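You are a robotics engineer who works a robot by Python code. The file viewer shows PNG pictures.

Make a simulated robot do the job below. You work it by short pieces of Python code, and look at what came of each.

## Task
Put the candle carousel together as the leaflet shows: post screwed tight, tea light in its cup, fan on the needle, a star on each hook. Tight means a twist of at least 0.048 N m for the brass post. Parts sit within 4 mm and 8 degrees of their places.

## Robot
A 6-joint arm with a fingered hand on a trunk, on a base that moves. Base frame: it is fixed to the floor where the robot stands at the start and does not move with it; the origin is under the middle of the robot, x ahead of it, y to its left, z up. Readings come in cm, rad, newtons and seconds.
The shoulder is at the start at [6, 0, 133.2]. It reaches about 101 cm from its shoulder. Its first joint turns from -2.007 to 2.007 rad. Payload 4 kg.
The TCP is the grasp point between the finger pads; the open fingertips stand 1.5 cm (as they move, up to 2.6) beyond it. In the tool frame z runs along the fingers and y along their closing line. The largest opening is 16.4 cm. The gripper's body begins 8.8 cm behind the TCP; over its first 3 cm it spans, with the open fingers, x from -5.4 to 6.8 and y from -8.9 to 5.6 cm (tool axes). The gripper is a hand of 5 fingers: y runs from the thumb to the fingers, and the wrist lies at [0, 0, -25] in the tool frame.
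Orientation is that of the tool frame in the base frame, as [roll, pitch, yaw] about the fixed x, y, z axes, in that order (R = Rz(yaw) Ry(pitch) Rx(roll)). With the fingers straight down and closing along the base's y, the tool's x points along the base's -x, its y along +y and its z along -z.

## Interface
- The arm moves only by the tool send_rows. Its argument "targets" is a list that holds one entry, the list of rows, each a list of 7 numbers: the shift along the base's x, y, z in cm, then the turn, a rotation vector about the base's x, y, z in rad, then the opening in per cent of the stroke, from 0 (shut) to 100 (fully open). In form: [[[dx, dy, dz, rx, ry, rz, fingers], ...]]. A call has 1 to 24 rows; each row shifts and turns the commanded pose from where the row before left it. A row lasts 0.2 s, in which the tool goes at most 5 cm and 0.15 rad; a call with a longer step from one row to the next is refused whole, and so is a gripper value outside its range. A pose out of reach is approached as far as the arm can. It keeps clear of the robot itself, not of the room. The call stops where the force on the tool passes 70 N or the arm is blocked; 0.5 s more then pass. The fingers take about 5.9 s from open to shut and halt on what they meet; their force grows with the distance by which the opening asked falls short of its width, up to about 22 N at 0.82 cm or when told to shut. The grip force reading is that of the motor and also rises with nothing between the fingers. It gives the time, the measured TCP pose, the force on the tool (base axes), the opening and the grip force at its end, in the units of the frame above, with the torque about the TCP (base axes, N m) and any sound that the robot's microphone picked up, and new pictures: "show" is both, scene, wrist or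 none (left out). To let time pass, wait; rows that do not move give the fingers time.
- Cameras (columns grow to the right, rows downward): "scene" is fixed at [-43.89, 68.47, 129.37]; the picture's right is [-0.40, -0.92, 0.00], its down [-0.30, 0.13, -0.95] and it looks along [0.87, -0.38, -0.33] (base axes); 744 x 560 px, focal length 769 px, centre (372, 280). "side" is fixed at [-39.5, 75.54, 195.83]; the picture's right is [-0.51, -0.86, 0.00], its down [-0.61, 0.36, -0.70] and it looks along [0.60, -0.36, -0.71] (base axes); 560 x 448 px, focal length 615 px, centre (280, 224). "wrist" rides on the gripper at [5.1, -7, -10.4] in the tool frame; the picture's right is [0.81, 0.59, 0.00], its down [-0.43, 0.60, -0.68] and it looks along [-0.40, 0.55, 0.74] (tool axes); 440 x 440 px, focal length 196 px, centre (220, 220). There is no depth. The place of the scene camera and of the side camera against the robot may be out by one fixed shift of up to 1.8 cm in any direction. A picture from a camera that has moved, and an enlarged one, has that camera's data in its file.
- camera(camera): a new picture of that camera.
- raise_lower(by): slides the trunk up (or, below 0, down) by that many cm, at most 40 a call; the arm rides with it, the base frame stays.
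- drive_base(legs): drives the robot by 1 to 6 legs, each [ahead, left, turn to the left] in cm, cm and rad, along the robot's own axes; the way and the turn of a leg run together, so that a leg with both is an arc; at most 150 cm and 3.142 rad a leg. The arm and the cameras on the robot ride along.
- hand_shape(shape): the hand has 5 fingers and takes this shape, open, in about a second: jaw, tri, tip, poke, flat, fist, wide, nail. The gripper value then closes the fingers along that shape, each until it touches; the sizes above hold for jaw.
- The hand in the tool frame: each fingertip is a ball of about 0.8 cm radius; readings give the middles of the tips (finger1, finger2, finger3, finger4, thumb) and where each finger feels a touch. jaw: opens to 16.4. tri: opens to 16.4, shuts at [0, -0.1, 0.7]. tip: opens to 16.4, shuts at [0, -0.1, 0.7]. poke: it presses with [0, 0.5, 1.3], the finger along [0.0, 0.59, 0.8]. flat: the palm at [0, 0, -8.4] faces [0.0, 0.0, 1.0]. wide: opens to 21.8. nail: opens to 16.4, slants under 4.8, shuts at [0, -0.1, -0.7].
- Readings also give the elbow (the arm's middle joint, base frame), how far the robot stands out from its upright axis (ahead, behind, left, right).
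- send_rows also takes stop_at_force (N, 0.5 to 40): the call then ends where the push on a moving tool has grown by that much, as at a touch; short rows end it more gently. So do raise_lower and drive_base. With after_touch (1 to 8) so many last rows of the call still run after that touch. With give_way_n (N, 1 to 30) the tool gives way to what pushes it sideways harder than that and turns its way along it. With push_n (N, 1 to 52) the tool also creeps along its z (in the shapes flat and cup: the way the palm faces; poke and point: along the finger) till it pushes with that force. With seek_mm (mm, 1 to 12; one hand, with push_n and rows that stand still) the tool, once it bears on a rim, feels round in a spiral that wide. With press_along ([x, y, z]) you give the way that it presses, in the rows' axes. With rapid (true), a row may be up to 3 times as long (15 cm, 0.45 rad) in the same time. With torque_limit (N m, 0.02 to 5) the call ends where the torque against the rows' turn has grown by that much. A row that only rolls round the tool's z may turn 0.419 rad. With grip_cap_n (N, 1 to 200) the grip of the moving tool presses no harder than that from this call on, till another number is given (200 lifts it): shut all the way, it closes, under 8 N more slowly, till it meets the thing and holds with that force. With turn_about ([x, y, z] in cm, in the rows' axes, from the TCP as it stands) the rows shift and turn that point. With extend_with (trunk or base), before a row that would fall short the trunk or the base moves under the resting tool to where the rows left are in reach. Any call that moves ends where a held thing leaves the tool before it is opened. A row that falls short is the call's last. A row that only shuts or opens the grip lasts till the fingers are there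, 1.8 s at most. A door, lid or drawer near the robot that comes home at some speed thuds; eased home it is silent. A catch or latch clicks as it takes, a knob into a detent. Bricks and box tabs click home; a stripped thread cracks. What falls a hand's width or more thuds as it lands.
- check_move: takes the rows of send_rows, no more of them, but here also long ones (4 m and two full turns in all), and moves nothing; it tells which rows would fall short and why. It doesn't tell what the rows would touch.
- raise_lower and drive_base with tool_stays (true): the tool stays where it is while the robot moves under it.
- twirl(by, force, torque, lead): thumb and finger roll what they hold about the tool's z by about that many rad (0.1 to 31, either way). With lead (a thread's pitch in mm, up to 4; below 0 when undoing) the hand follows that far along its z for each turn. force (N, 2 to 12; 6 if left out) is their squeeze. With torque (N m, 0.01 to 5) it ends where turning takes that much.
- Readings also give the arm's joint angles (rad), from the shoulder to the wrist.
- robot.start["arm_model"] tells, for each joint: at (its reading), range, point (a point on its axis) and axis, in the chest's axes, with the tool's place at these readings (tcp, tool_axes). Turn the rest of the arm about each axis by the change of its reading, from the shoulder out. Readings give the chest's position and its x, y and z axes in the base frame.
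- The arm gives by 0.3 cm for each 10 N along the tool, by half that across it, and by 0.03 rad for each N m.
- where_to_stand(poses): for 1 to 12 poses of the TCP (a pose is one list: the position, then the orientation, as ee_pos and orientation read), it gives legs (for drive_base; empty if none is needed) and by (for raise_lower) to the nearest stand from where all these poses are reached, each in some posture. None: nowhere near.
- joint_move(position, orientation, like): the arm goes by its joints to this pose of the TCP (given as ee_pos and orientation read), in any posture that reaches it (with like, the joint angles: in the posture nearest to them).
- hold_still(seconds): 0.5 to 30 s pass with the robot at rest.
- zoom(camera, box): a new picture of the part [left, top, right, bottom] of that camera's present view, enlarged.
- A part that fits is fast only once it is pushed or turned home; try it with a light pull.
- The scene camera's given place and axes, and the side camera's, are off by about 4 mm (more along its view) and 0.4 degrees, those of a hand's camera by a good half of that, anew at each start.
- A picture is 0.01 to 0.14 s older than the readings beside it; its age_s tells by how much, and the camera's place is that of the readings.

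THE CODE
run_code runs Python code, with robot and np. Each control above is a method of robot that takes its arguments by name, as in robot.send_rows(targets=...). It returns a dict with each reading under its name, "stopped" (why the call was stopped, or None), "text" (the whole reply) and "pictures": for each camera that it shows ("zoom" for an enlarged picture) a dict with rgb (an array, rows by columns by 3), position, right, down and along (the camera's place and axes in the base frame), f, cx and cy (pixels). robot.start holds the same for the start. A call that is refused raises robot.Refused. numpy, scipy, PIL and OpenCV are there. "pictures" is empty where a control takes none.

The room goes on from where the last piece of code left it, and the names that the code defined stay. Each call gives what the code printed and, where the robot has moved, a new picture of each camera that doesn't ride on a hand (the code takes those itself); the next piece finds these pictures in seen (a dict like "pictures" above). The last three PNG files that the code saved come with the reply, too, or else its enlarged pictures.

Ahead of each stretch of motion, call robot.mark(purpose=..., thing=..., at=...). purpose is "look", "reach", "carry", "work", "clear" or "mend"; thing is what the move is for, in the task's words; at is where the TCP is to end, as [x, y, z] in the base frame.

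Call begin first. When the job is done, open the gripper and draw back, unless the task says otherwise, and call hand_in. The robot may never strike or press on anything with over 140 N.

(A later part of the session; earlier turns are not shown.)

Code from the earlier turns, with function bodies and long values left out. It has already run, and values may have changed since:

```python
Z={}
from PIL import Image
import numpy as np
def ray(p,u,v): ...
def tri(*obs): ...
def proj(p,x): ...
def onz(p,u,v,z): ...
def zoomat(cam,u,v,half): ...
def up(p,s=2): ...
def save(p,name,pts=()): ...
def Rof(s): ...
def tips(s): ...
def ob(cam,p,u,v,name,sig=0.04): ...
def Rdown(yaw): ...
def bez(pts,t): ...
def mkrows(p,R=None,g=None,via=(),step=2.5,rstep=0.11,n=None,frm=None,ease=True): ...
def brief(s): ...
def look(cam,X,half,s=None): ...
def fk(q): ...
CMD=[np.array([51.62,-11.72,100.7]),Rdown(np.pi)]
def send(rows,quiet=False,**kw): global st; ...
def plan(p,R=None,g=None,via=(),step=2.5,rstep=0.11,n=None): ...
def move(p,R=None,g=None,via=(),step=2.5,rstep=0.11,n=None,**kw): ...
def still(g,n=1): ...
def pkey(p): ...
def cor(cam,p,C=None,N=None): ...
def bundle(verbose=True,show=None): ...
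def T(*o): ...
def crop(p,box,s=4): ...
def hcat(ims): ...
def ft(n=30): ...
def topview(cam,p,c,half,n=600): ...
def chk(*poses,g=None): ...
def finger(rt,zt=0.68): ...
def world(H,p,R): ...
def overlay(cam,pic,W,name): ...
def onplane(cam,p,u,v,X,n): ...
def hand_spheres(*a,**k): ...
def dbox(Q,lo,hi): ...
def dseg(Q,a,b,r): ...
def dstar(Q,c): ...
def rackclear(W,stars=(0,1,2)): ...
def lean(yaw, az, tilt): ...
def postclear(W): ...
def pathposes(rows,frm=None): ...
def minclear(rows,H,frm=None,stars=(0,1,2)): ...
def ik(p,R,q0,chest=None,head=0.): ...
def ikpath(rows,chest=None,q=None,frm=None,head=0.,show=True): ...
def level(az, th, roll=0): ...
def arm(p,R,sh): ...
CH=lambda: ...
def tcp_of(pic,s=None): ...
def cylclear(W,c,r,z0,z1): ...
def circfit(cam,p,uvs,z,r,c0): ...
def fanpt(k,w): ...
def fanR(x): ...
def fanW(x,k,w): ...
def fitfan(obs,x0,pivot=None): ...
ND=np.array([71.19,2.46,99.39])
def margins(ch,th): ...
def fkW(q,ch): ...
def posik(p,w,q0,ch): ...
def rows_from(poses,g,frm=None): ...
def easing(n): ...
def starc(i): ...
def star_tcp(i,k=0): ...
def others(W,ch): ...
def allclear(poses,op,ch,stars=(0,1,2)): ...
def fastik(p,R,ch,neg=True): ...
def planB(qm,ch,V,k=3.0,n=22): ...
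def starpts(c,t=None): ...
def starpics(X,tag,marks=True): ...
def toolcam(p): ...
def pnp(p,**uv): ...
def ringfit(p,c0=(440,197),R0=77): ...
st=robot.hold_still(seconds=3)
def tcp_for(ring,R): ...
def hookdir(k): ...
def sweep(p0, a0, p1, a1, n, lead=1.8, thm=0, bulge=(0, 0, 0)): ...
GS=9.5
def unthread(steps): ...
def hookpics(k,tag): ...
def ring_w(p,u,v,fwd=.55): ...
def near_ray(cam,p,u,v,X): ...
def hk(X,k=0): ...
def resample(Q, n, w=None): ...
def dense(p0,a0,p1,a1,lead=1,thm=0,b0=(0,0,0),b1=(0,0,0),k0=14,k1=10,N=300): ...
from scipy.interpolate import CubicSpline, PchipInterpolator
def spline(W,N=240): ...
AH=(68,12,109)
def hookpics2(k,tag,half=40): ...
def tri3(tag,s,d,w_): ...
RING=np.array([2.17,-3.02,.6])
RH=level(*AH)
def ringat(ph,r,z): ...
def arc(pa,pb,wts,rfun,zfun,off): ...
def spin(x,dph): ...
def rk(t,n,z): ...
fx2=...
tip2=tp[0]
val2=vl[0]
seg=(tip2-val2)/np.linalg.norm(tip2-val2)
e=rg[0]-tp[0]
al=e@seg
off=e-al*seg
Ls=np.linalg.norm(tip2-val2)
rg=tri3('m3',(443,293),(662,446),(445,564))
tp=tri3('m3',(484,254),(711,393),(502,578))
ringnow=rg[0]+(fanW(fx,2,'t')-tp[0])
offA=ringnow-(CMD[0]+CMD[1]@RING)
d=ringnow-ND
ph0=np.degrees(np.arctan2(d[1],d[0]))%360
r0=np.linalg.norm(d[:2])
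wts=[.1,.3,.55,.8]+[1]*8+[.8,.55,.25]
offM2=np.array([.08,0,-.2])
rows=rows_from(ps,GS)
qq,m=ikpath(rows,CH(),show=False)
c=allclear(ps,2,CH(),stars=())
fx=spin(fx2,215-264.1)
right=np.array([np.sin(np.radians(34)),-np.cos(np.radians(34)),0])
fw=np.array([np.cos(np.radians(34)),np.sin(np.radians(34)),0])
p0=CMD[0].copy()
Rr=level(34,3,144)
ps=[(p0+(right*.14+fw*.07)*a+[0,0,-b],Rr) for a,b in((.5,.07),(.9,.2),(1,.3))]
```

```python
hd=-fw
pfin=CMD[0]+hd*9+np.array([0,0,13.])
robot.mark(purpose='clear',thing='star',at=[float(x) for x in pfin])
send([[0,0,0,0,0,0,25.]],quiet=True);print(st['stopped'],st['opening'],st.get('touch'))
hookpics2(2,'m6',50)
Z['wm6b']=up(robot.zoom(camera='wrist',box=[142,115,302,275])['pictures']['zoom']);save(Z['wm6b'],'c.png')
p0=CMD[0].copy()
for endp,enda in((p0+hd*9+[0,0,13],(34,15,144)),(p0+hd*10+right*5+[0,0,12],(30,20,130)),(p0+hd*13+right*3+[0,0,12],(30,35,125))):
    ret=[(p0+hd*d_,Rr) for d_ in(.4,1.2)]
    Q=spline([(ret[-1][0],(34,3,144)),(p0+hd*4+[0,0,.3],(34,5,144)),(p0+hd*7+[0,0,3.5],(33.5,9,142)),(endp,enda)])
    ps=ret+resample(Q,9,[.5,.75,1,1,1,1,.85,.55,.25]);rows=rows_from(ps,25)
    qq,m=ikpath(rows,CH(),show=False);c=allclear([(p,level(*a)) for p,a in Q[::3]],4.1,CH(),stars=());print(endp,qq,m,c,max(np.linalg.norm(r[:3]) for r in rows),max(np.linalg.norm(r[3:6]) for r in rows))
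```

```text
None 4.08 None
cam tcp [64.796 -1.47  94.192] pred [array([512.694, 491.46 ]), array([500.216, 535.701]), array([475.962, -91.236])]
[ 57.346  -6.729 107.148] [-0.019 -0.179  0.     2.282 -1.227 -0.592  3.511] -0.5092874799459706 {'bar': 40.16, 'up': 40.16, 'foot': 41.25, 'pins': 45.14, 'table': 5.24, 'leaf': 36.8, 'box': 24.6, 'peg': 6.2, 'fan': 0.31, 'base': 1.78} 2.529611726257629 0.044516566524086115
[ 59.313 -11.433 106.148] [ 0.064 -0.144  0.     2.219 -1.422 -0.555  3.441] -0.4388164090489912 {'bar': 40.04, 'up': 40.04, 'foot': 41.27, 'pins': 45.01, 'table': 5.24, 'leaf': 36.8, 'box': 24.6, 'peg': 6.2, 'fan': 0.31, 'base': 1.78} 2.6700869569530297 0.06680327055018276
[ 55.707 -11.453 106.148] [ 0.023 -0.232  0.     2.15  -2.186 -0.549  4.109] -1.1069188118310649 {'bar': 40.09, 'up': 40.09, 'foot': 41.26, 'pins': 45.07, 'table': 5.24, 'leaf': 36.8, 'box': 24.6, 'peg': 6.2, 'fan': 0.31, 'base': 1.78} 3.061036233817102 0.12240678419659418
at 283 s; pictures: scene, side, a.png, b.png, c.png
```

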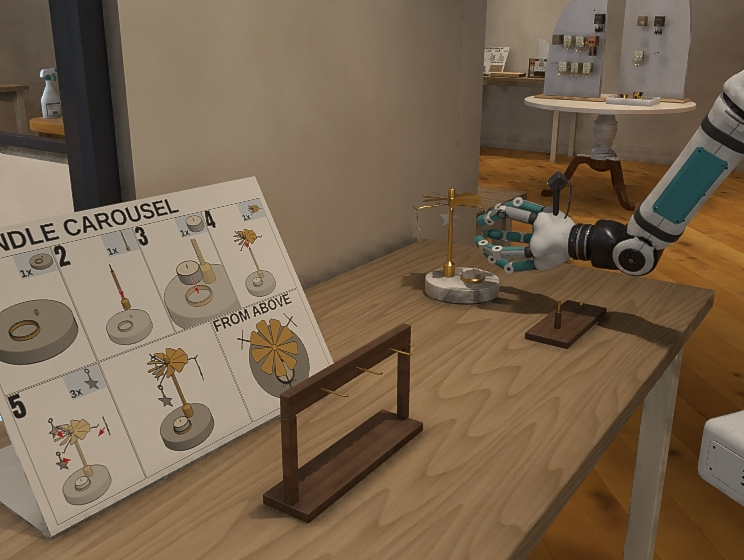

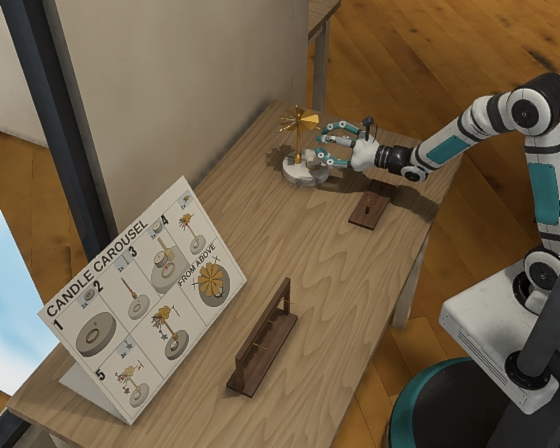

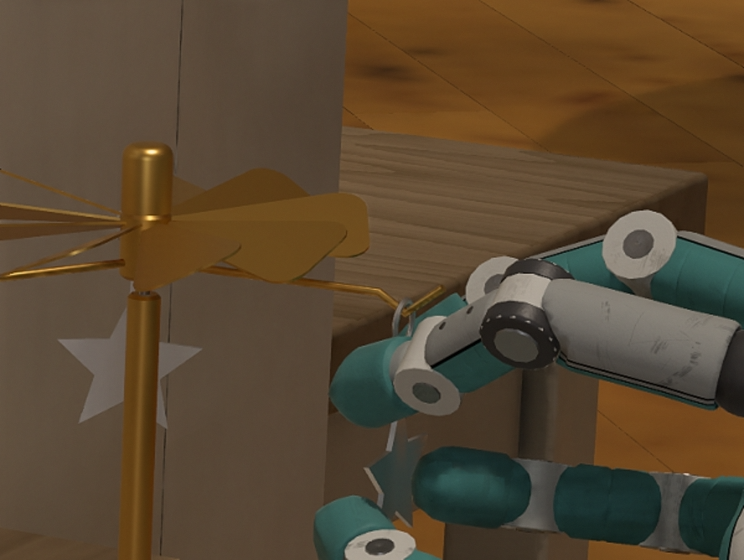

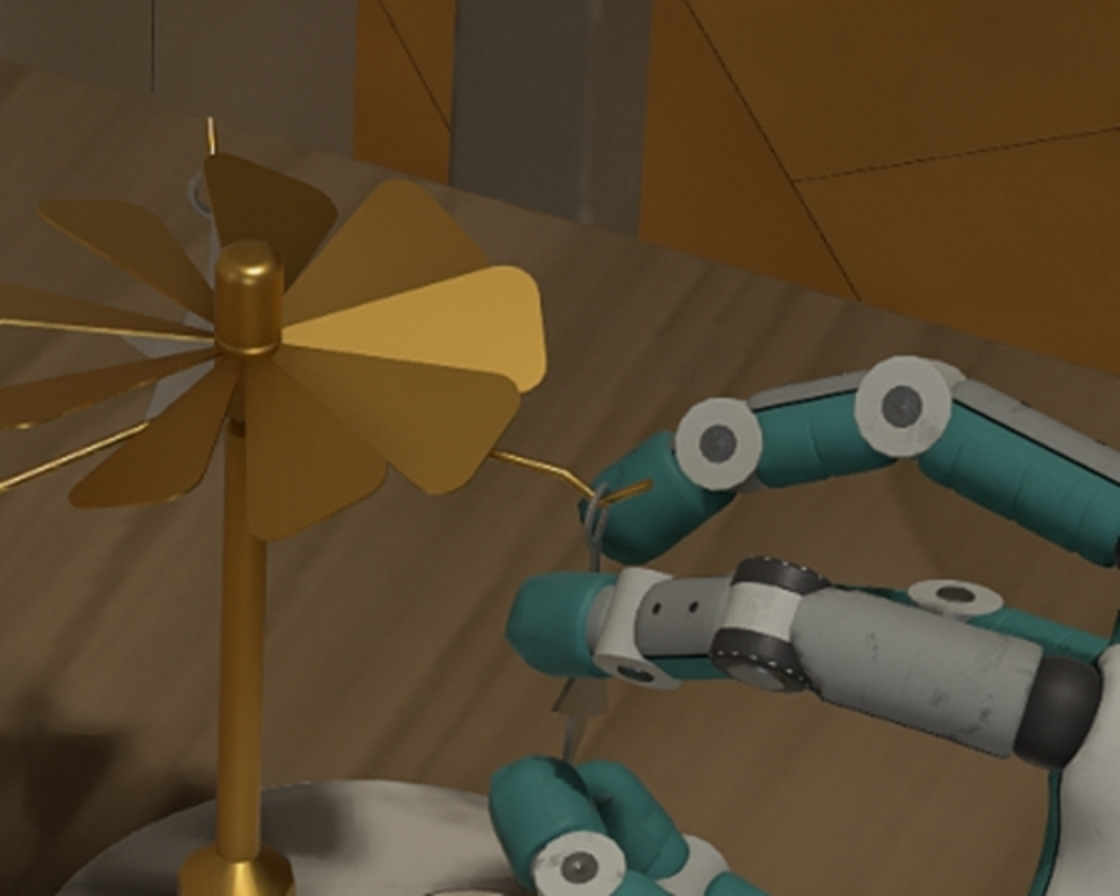

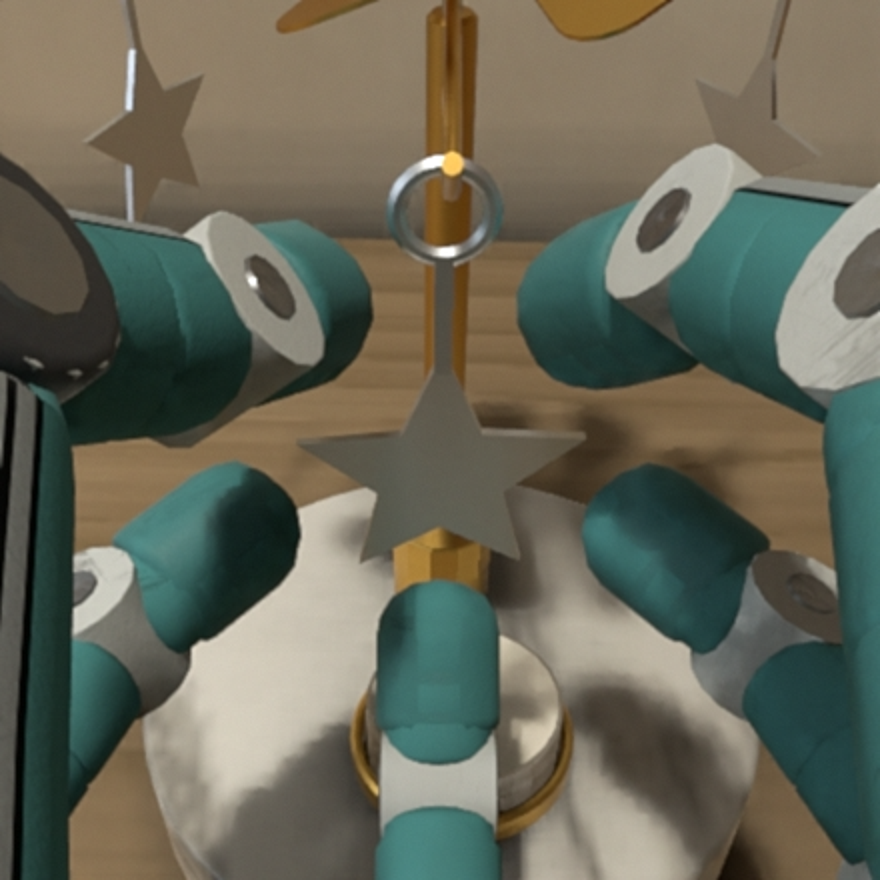

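```python
opts=[]
for endp,enda in((p0+hd*12+right*4+[0,0,12],(14,14,135)),(p0+hd*12+right*5+[0,0,12],(22,12,118)),(p0+hd*13+right*4+[0,0,13],(30,10,105))):
    ret=[(p0+hd*d_,Rr) for d_ in(.4,1.2)]
    Q=spline([(ret[-1][0],(34,3,144)),(p0+hd*3.6+[0,0,.2],(33.5,3.5,143)),(p0+hd*7.5+right*.7+[0,0,3.2],np.array([34,3,144])*.62+np.array(enda)*.38),(endp,enda)])
    ps=ret+resample(Q,10,[.5,.75,1,1,1,1,1,.85,.55,.25]);rows=rows_from(ps,25)
    qq,m=ikpath(rows,CH(),show=False);c=allclear([(p,level(*a)) for p,a in Q[::3]],4.1,CH(),stars=());print(endp,qq,m,c,max(np.linalg.norm(r[:3]) for r in rows),max(np.linalg.norm(r[3:6]) for r in rows));opts.append((m,rows,endp))
    print(robot.check_move(targets=[rows])['text'].split('\n')[0])
```

```text
[ 57.095 -11.723 106.148] [-0.107 -0.266  0.     2.399 -0.41  -0.34   2.712] 0.04768463912786147 {'bar': 40.19, 'up': 40.19, 'foot': 41.21, 'pins': 45.19, 'table': 5.23, 'leaf': 36.8, 'box': 23.2, 'peg': 6.0, 'fan': 0.31, 'base': 1.78} 2.2580986675457098 0.06528730971307735
every row is in reach
[ 57.655 -12.552 106.148] [ 0.026 -0.215  0.     2.377 -0.873 -0.534  2.768] 0.09958359362669733 {'bar': 40.21, 'up': 40.21, 'foot': 41.21, 'pins': 45.24, 'table': 5.23, 'leaf': 36.8, 'box': 23.5, 'peg': 6.0, 'fan': 0.31, 'base': 1.78} 2.305632373007213 0.07898880308487845
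every row is in reach
[ 56.266 -12.282 107.148] [ 0.116 -0.212  0.     2.371 -1.108 -0.716  2.69 ] 0.10226243495760823 {'bar': 40.21, 'up': 40.21, 'foot': 41.2, 'pins': 45.25, 'table': 5.24, 'leaf': 36.8, 'box': 23.8, 'peg': 6.0, 'fan': 0.31, 'base': 1.78} 2.4400505146254603 0.11608333445932312
every row is in reach
at 283 s; pictures: scene, side
```

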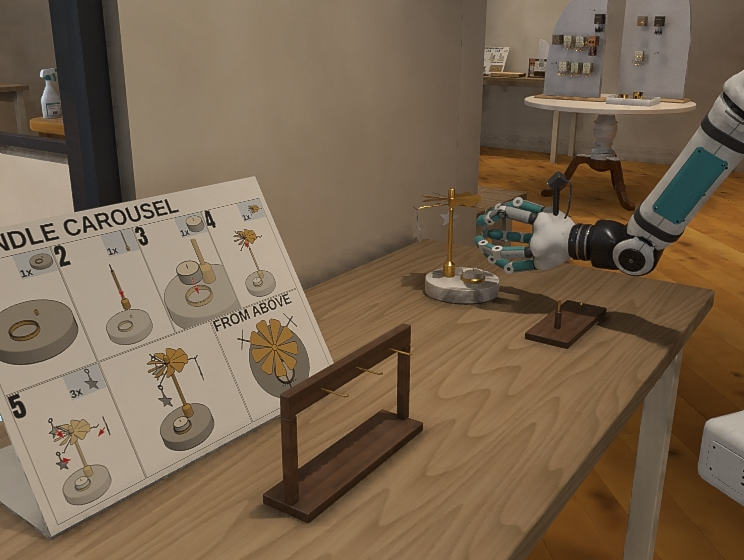

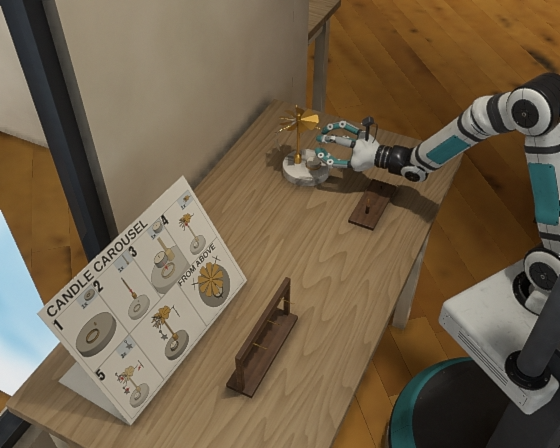

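```python
m,rows,endp=opts[1]
for i,r in enumerate(rows):
    if i>=5: r[6]=min(50.,25+4.*(i-4))
robot.mark(purpose='clear',thing='star',at=[float(x) for x in endp])
send(rows)
Z['sF']=look('scene',ND-[1,.5,7],95);save(cor('scene',Z['sF']),'a.png')
Z['dF']=look('side',ND-[1,.5,7],62);save(cor('side',Z['dF']),'b.png')
Z['wF']=up(robot.camera(camera='wrist')['pictures']['wrist']);save(Z['wF'],'c.png')
```

```text
time_s: 285.7
ee_pos: [57.78, -12.68, 106.2]
orientation: [-1.993, -1.036, -0.825]
contact_force: [-0.9, 0.0, -0.5]
wrist_torque: [-0.01, 0.0, 0.0]
opening: 8.14
grip_force: 0.0
shape: jaw
fingertips: [[4.58, -1.46, 0.71], [2.87, 3.97, 0.76], [-2.93, 3.93, 0.61], [-4.6, -1.5, 0.59], [0.06, -4.97, 0.68]]
joint angles: [0.024, -0.215, 0.0, 2.379, -0.857, -0.531, 2.761]
elbow: [-0.92, -21.01, 130.91]
joints allow a turn about the tool's z of: [0.175, -5.76]
trunk travel left (down, up): [-48.0, 51.0]
robot x, y, heading: [-2.83, -20.76, -0.002]
stands out: [64.5, 32.0, 30.8, 30.8]
chest position: [-3.0, -20.84, 95.45]
chest axes: [[1.0, 0.0, -0.0005], [0.0, 1.0, -0.0009], [0.0005, 0.0009, 1.0]]
CMD [ 57.655 -12.552 106.148] fk [60.584  8.282 10.816]
at 286 s; pictures: scene, side, a.png, b.png, c.png
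```

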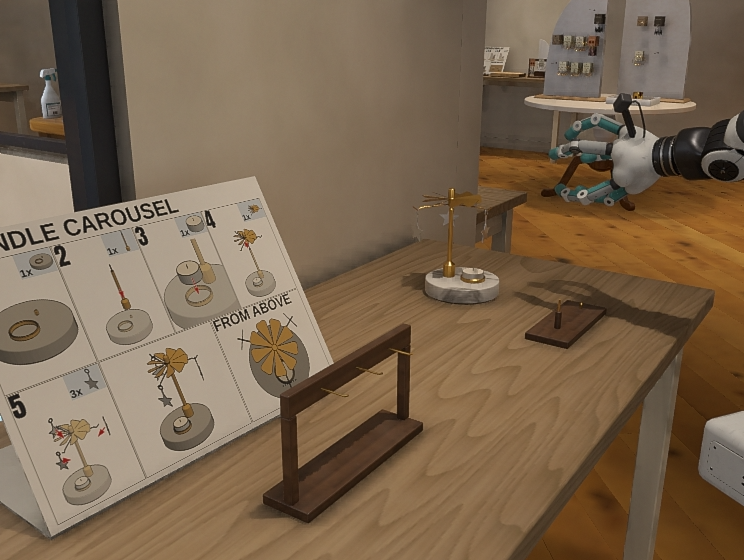

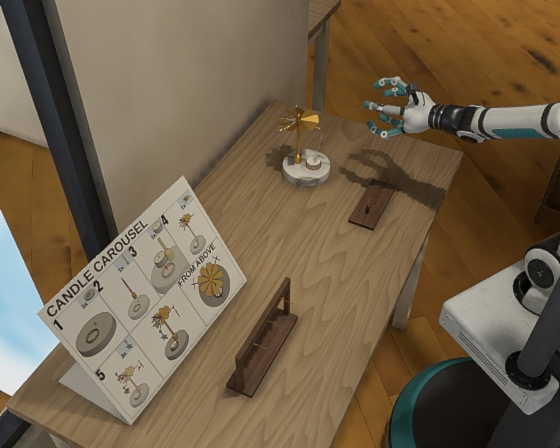

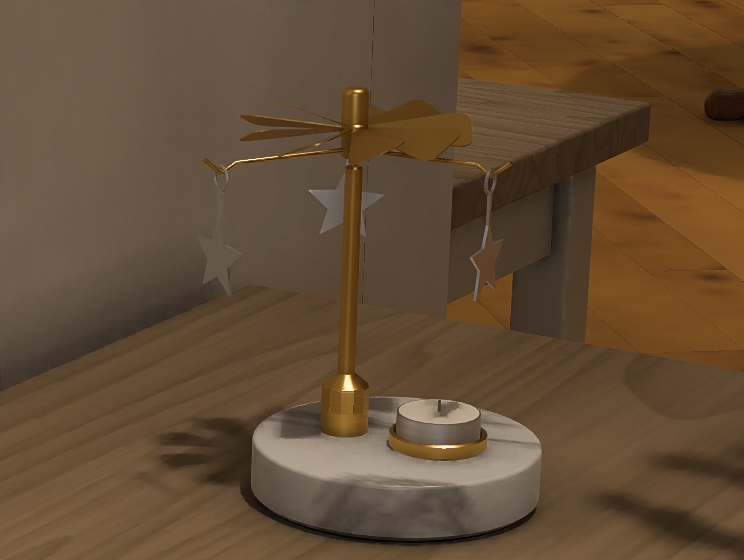

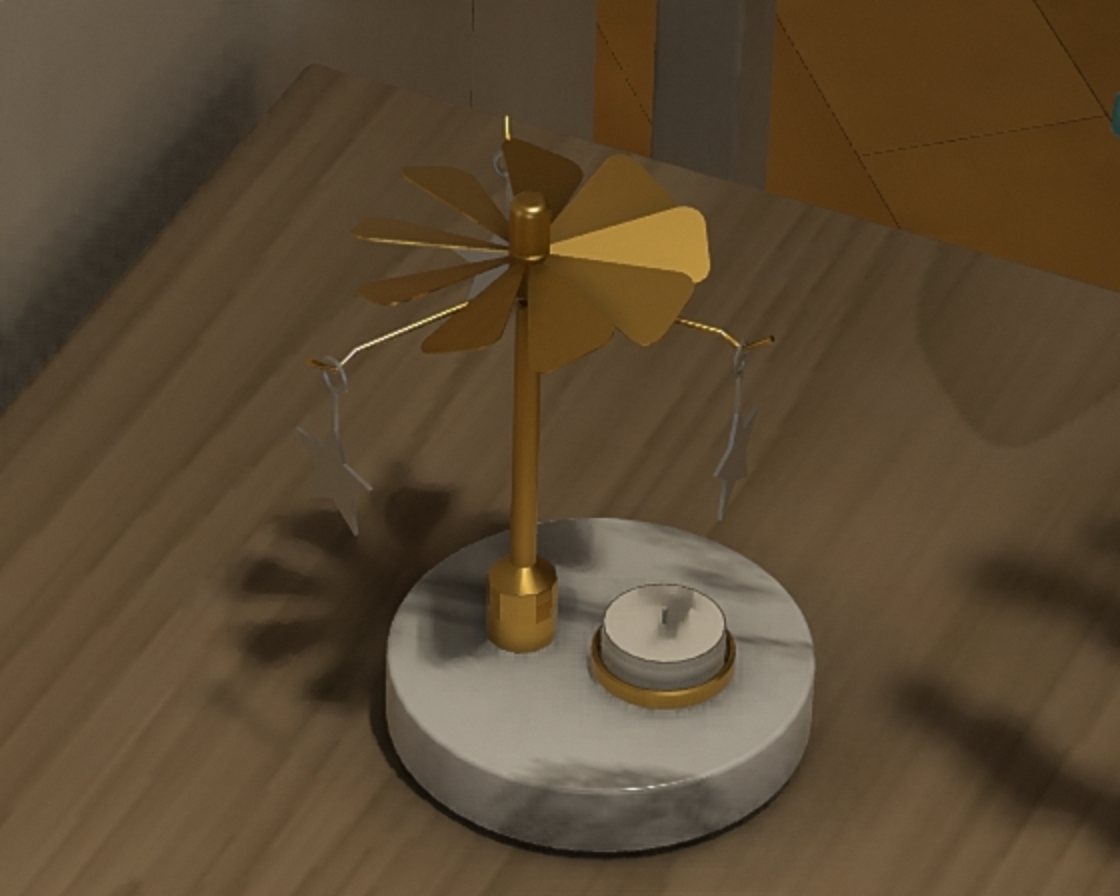

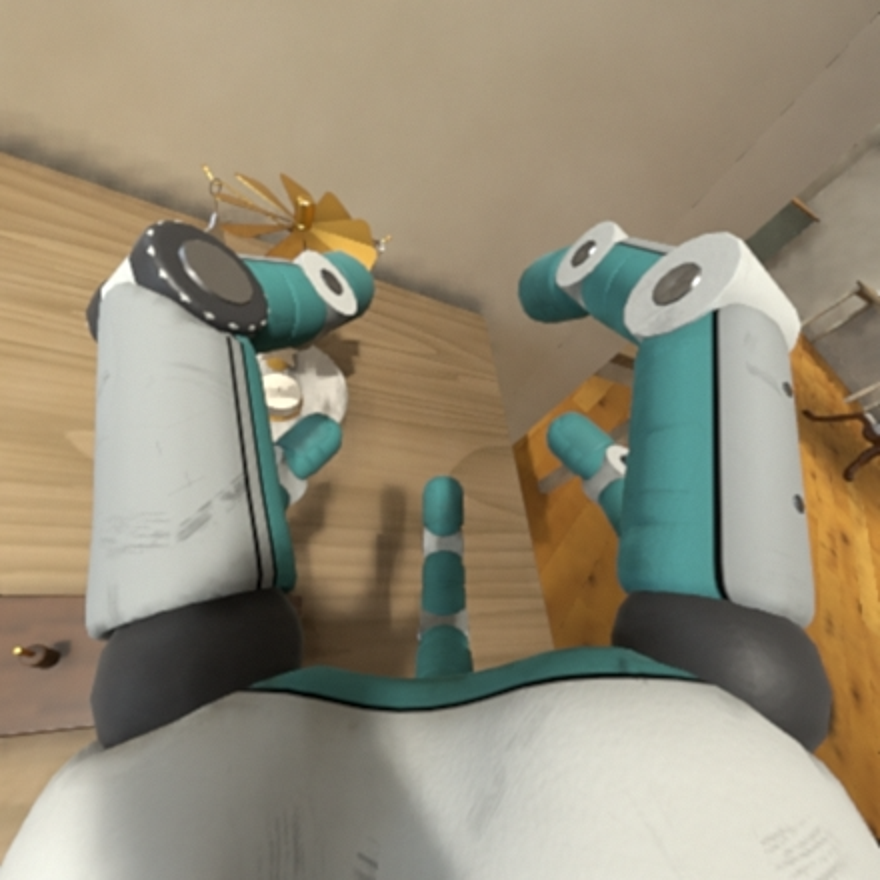

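```python
r=robot.hold_still(seconds=2)
a=look('scene',ND-[0,0,3],52);Z['sG']=a
b=look('side',ND-[0,0,3],40);Z['dG']=b
fxF=fitfan([('scene',Z['sF'],510,163,2,'t'),('scene',Z['sF'],205,160,1,'t'),('scene',Z['sF'],356,88,0,'top'),
 ('side',Z['dF'],773,339,2,'t'),('side',Z['dF'],308,363,1,'t'),('side',Z['dF'],507,117,0,'t'),('side',Z['dF'],530,203,0,'top')],fx,pivot=1.57)
for k,s_,d_ in((2,(490,181),(740,359)),(1,(222,180),(334,375))):
    X=T(('scene',Z['sF'],*s_),('side',Z['dF'],*d_))[0];print(k,'ring minus dip',X-fanW(fxF,k,'v'))
save(a,'a.png')
lf=robot.zoom(camera='scene',box=[0,170,340,540])['pictures']['zoom'];save(up(lf),'b.png')
now=robot.camera(camera='side')['pictures']['side']['rgb'];s0=robot.start['pictures']['side']['rgb'] if 'side' in robot.start['pictures'] else now
Image.fromarray(np.hstack([s0,now])).resize((1680,672)).save('c.png')
```

```text
fan top [ 71.187   2.528 100.982] tilt [-0.679  0.005] az -27.342573404581092 res [ 0.04  0.03 -0.02  0.05  0.   -0.03 -0.05  0.01  0.04 -0.    0.01  0.03
 -0.   -0.08 -0.    0.03  0.02]
2 ring minus dip [-0.129  0.147 -0.153]
1 ring minus dip [ 0.249 -0.107 -0.329]
at 288 s; pictures: scene, side, a.png, b.png, c.png
```

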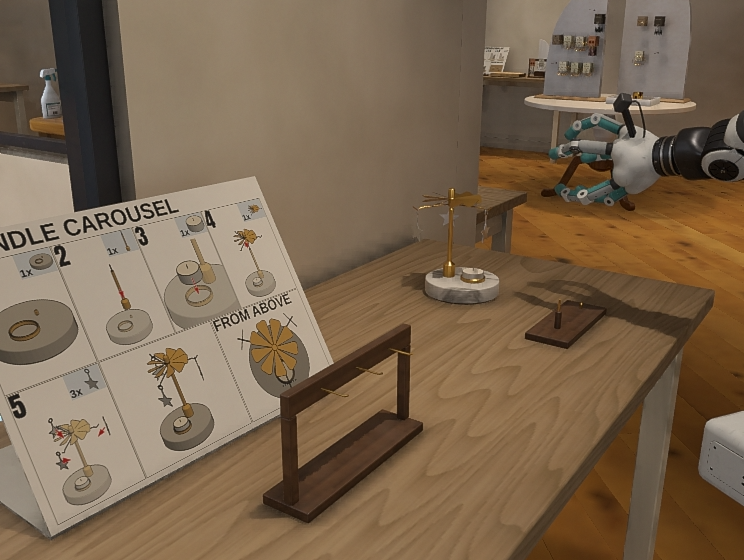

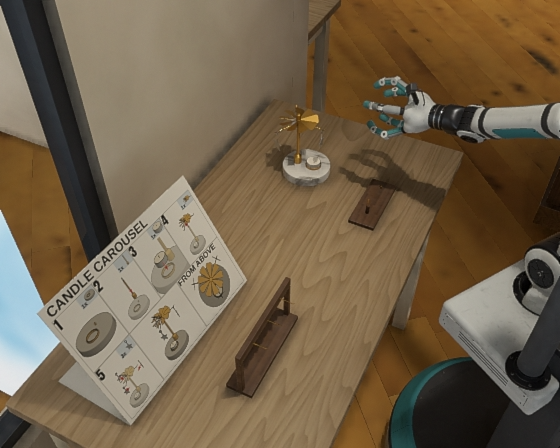

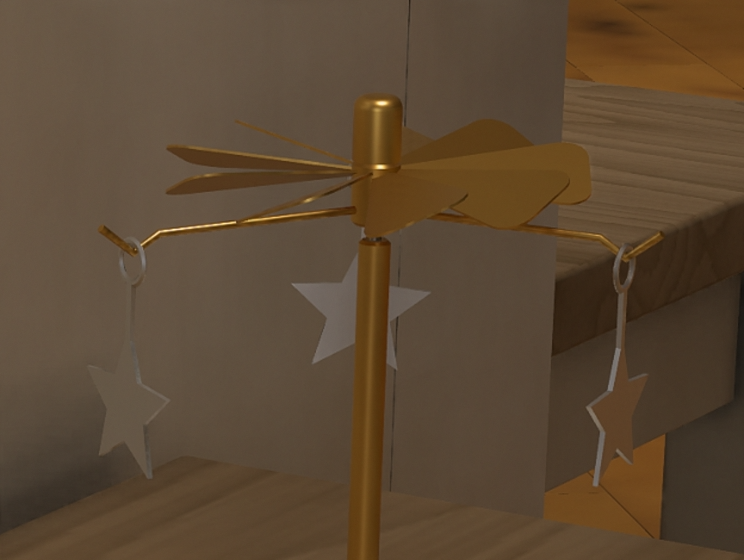

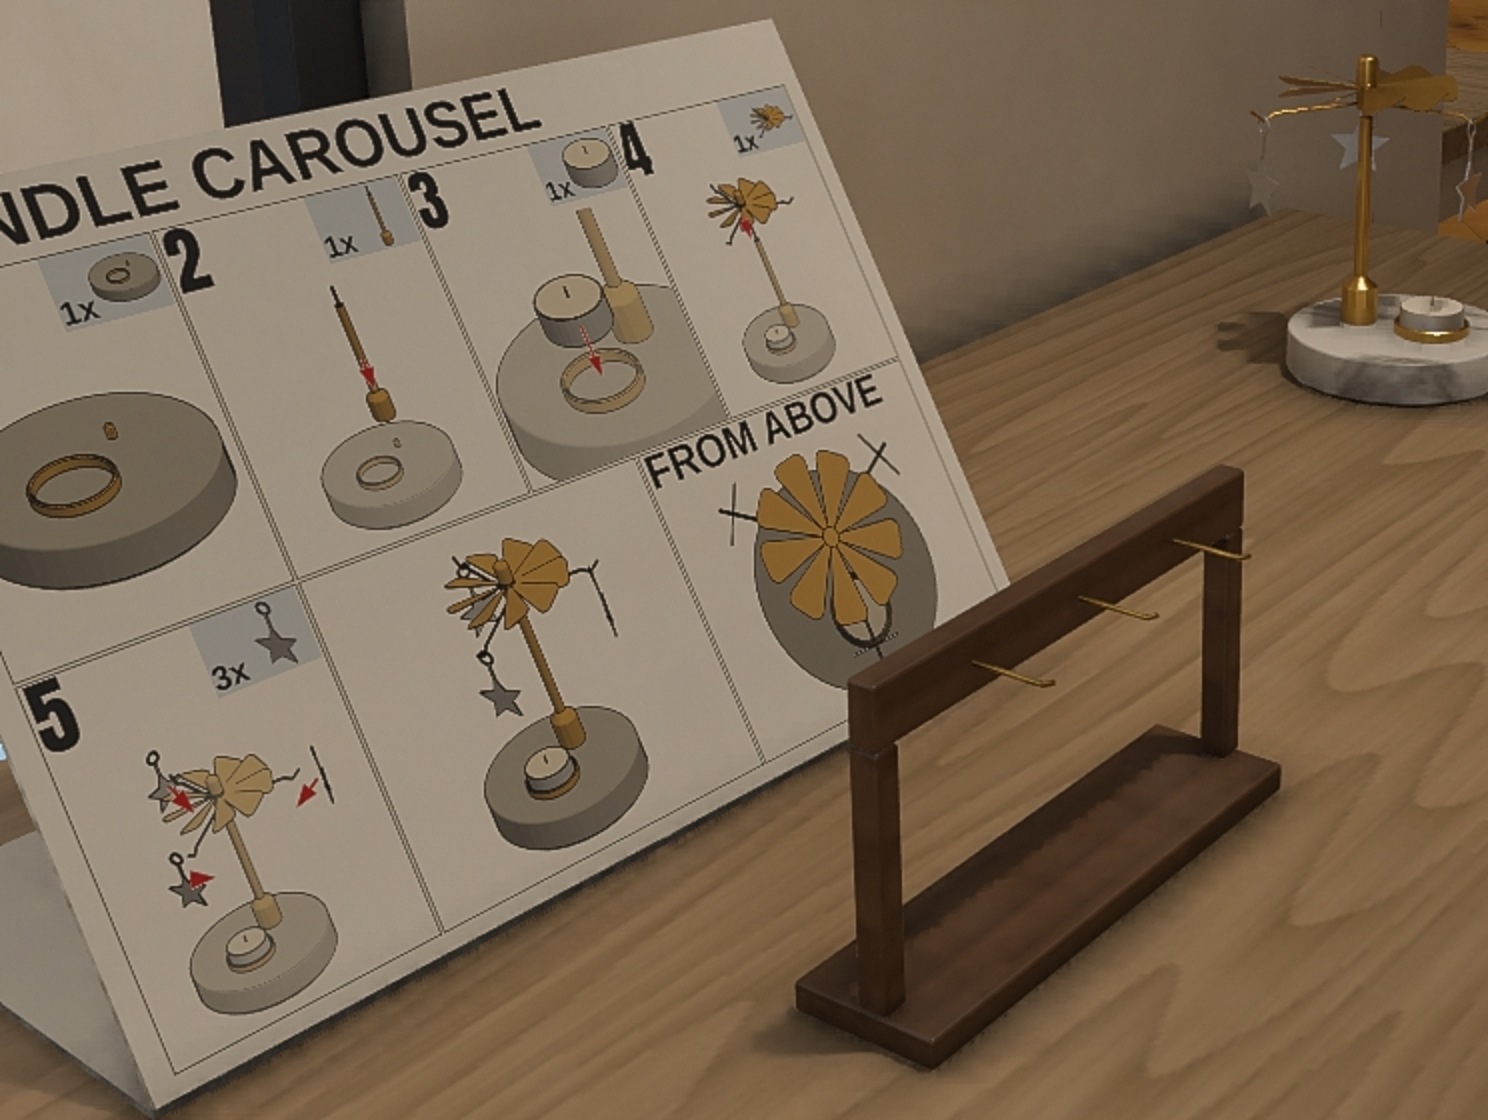

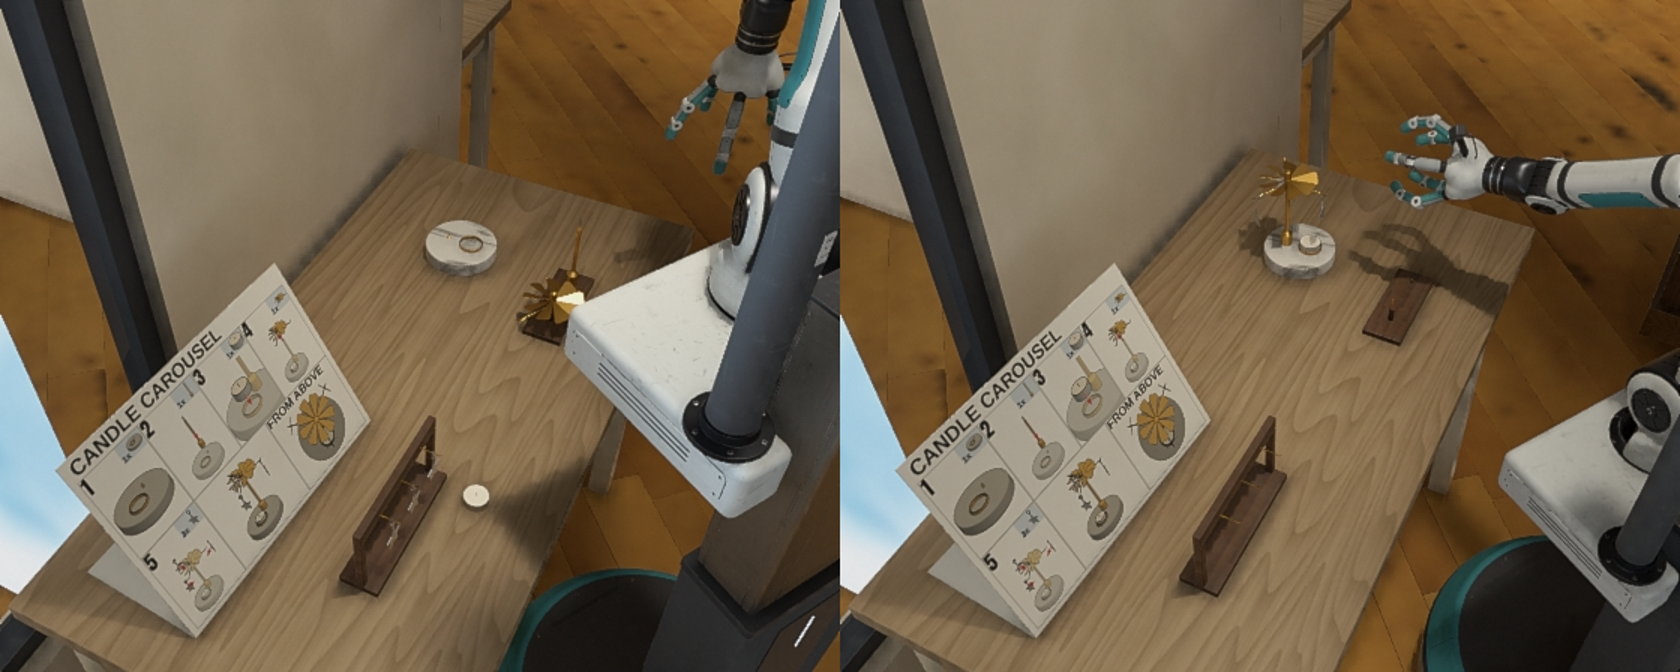

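Request:
hand_in()

```text
Handed in.
```

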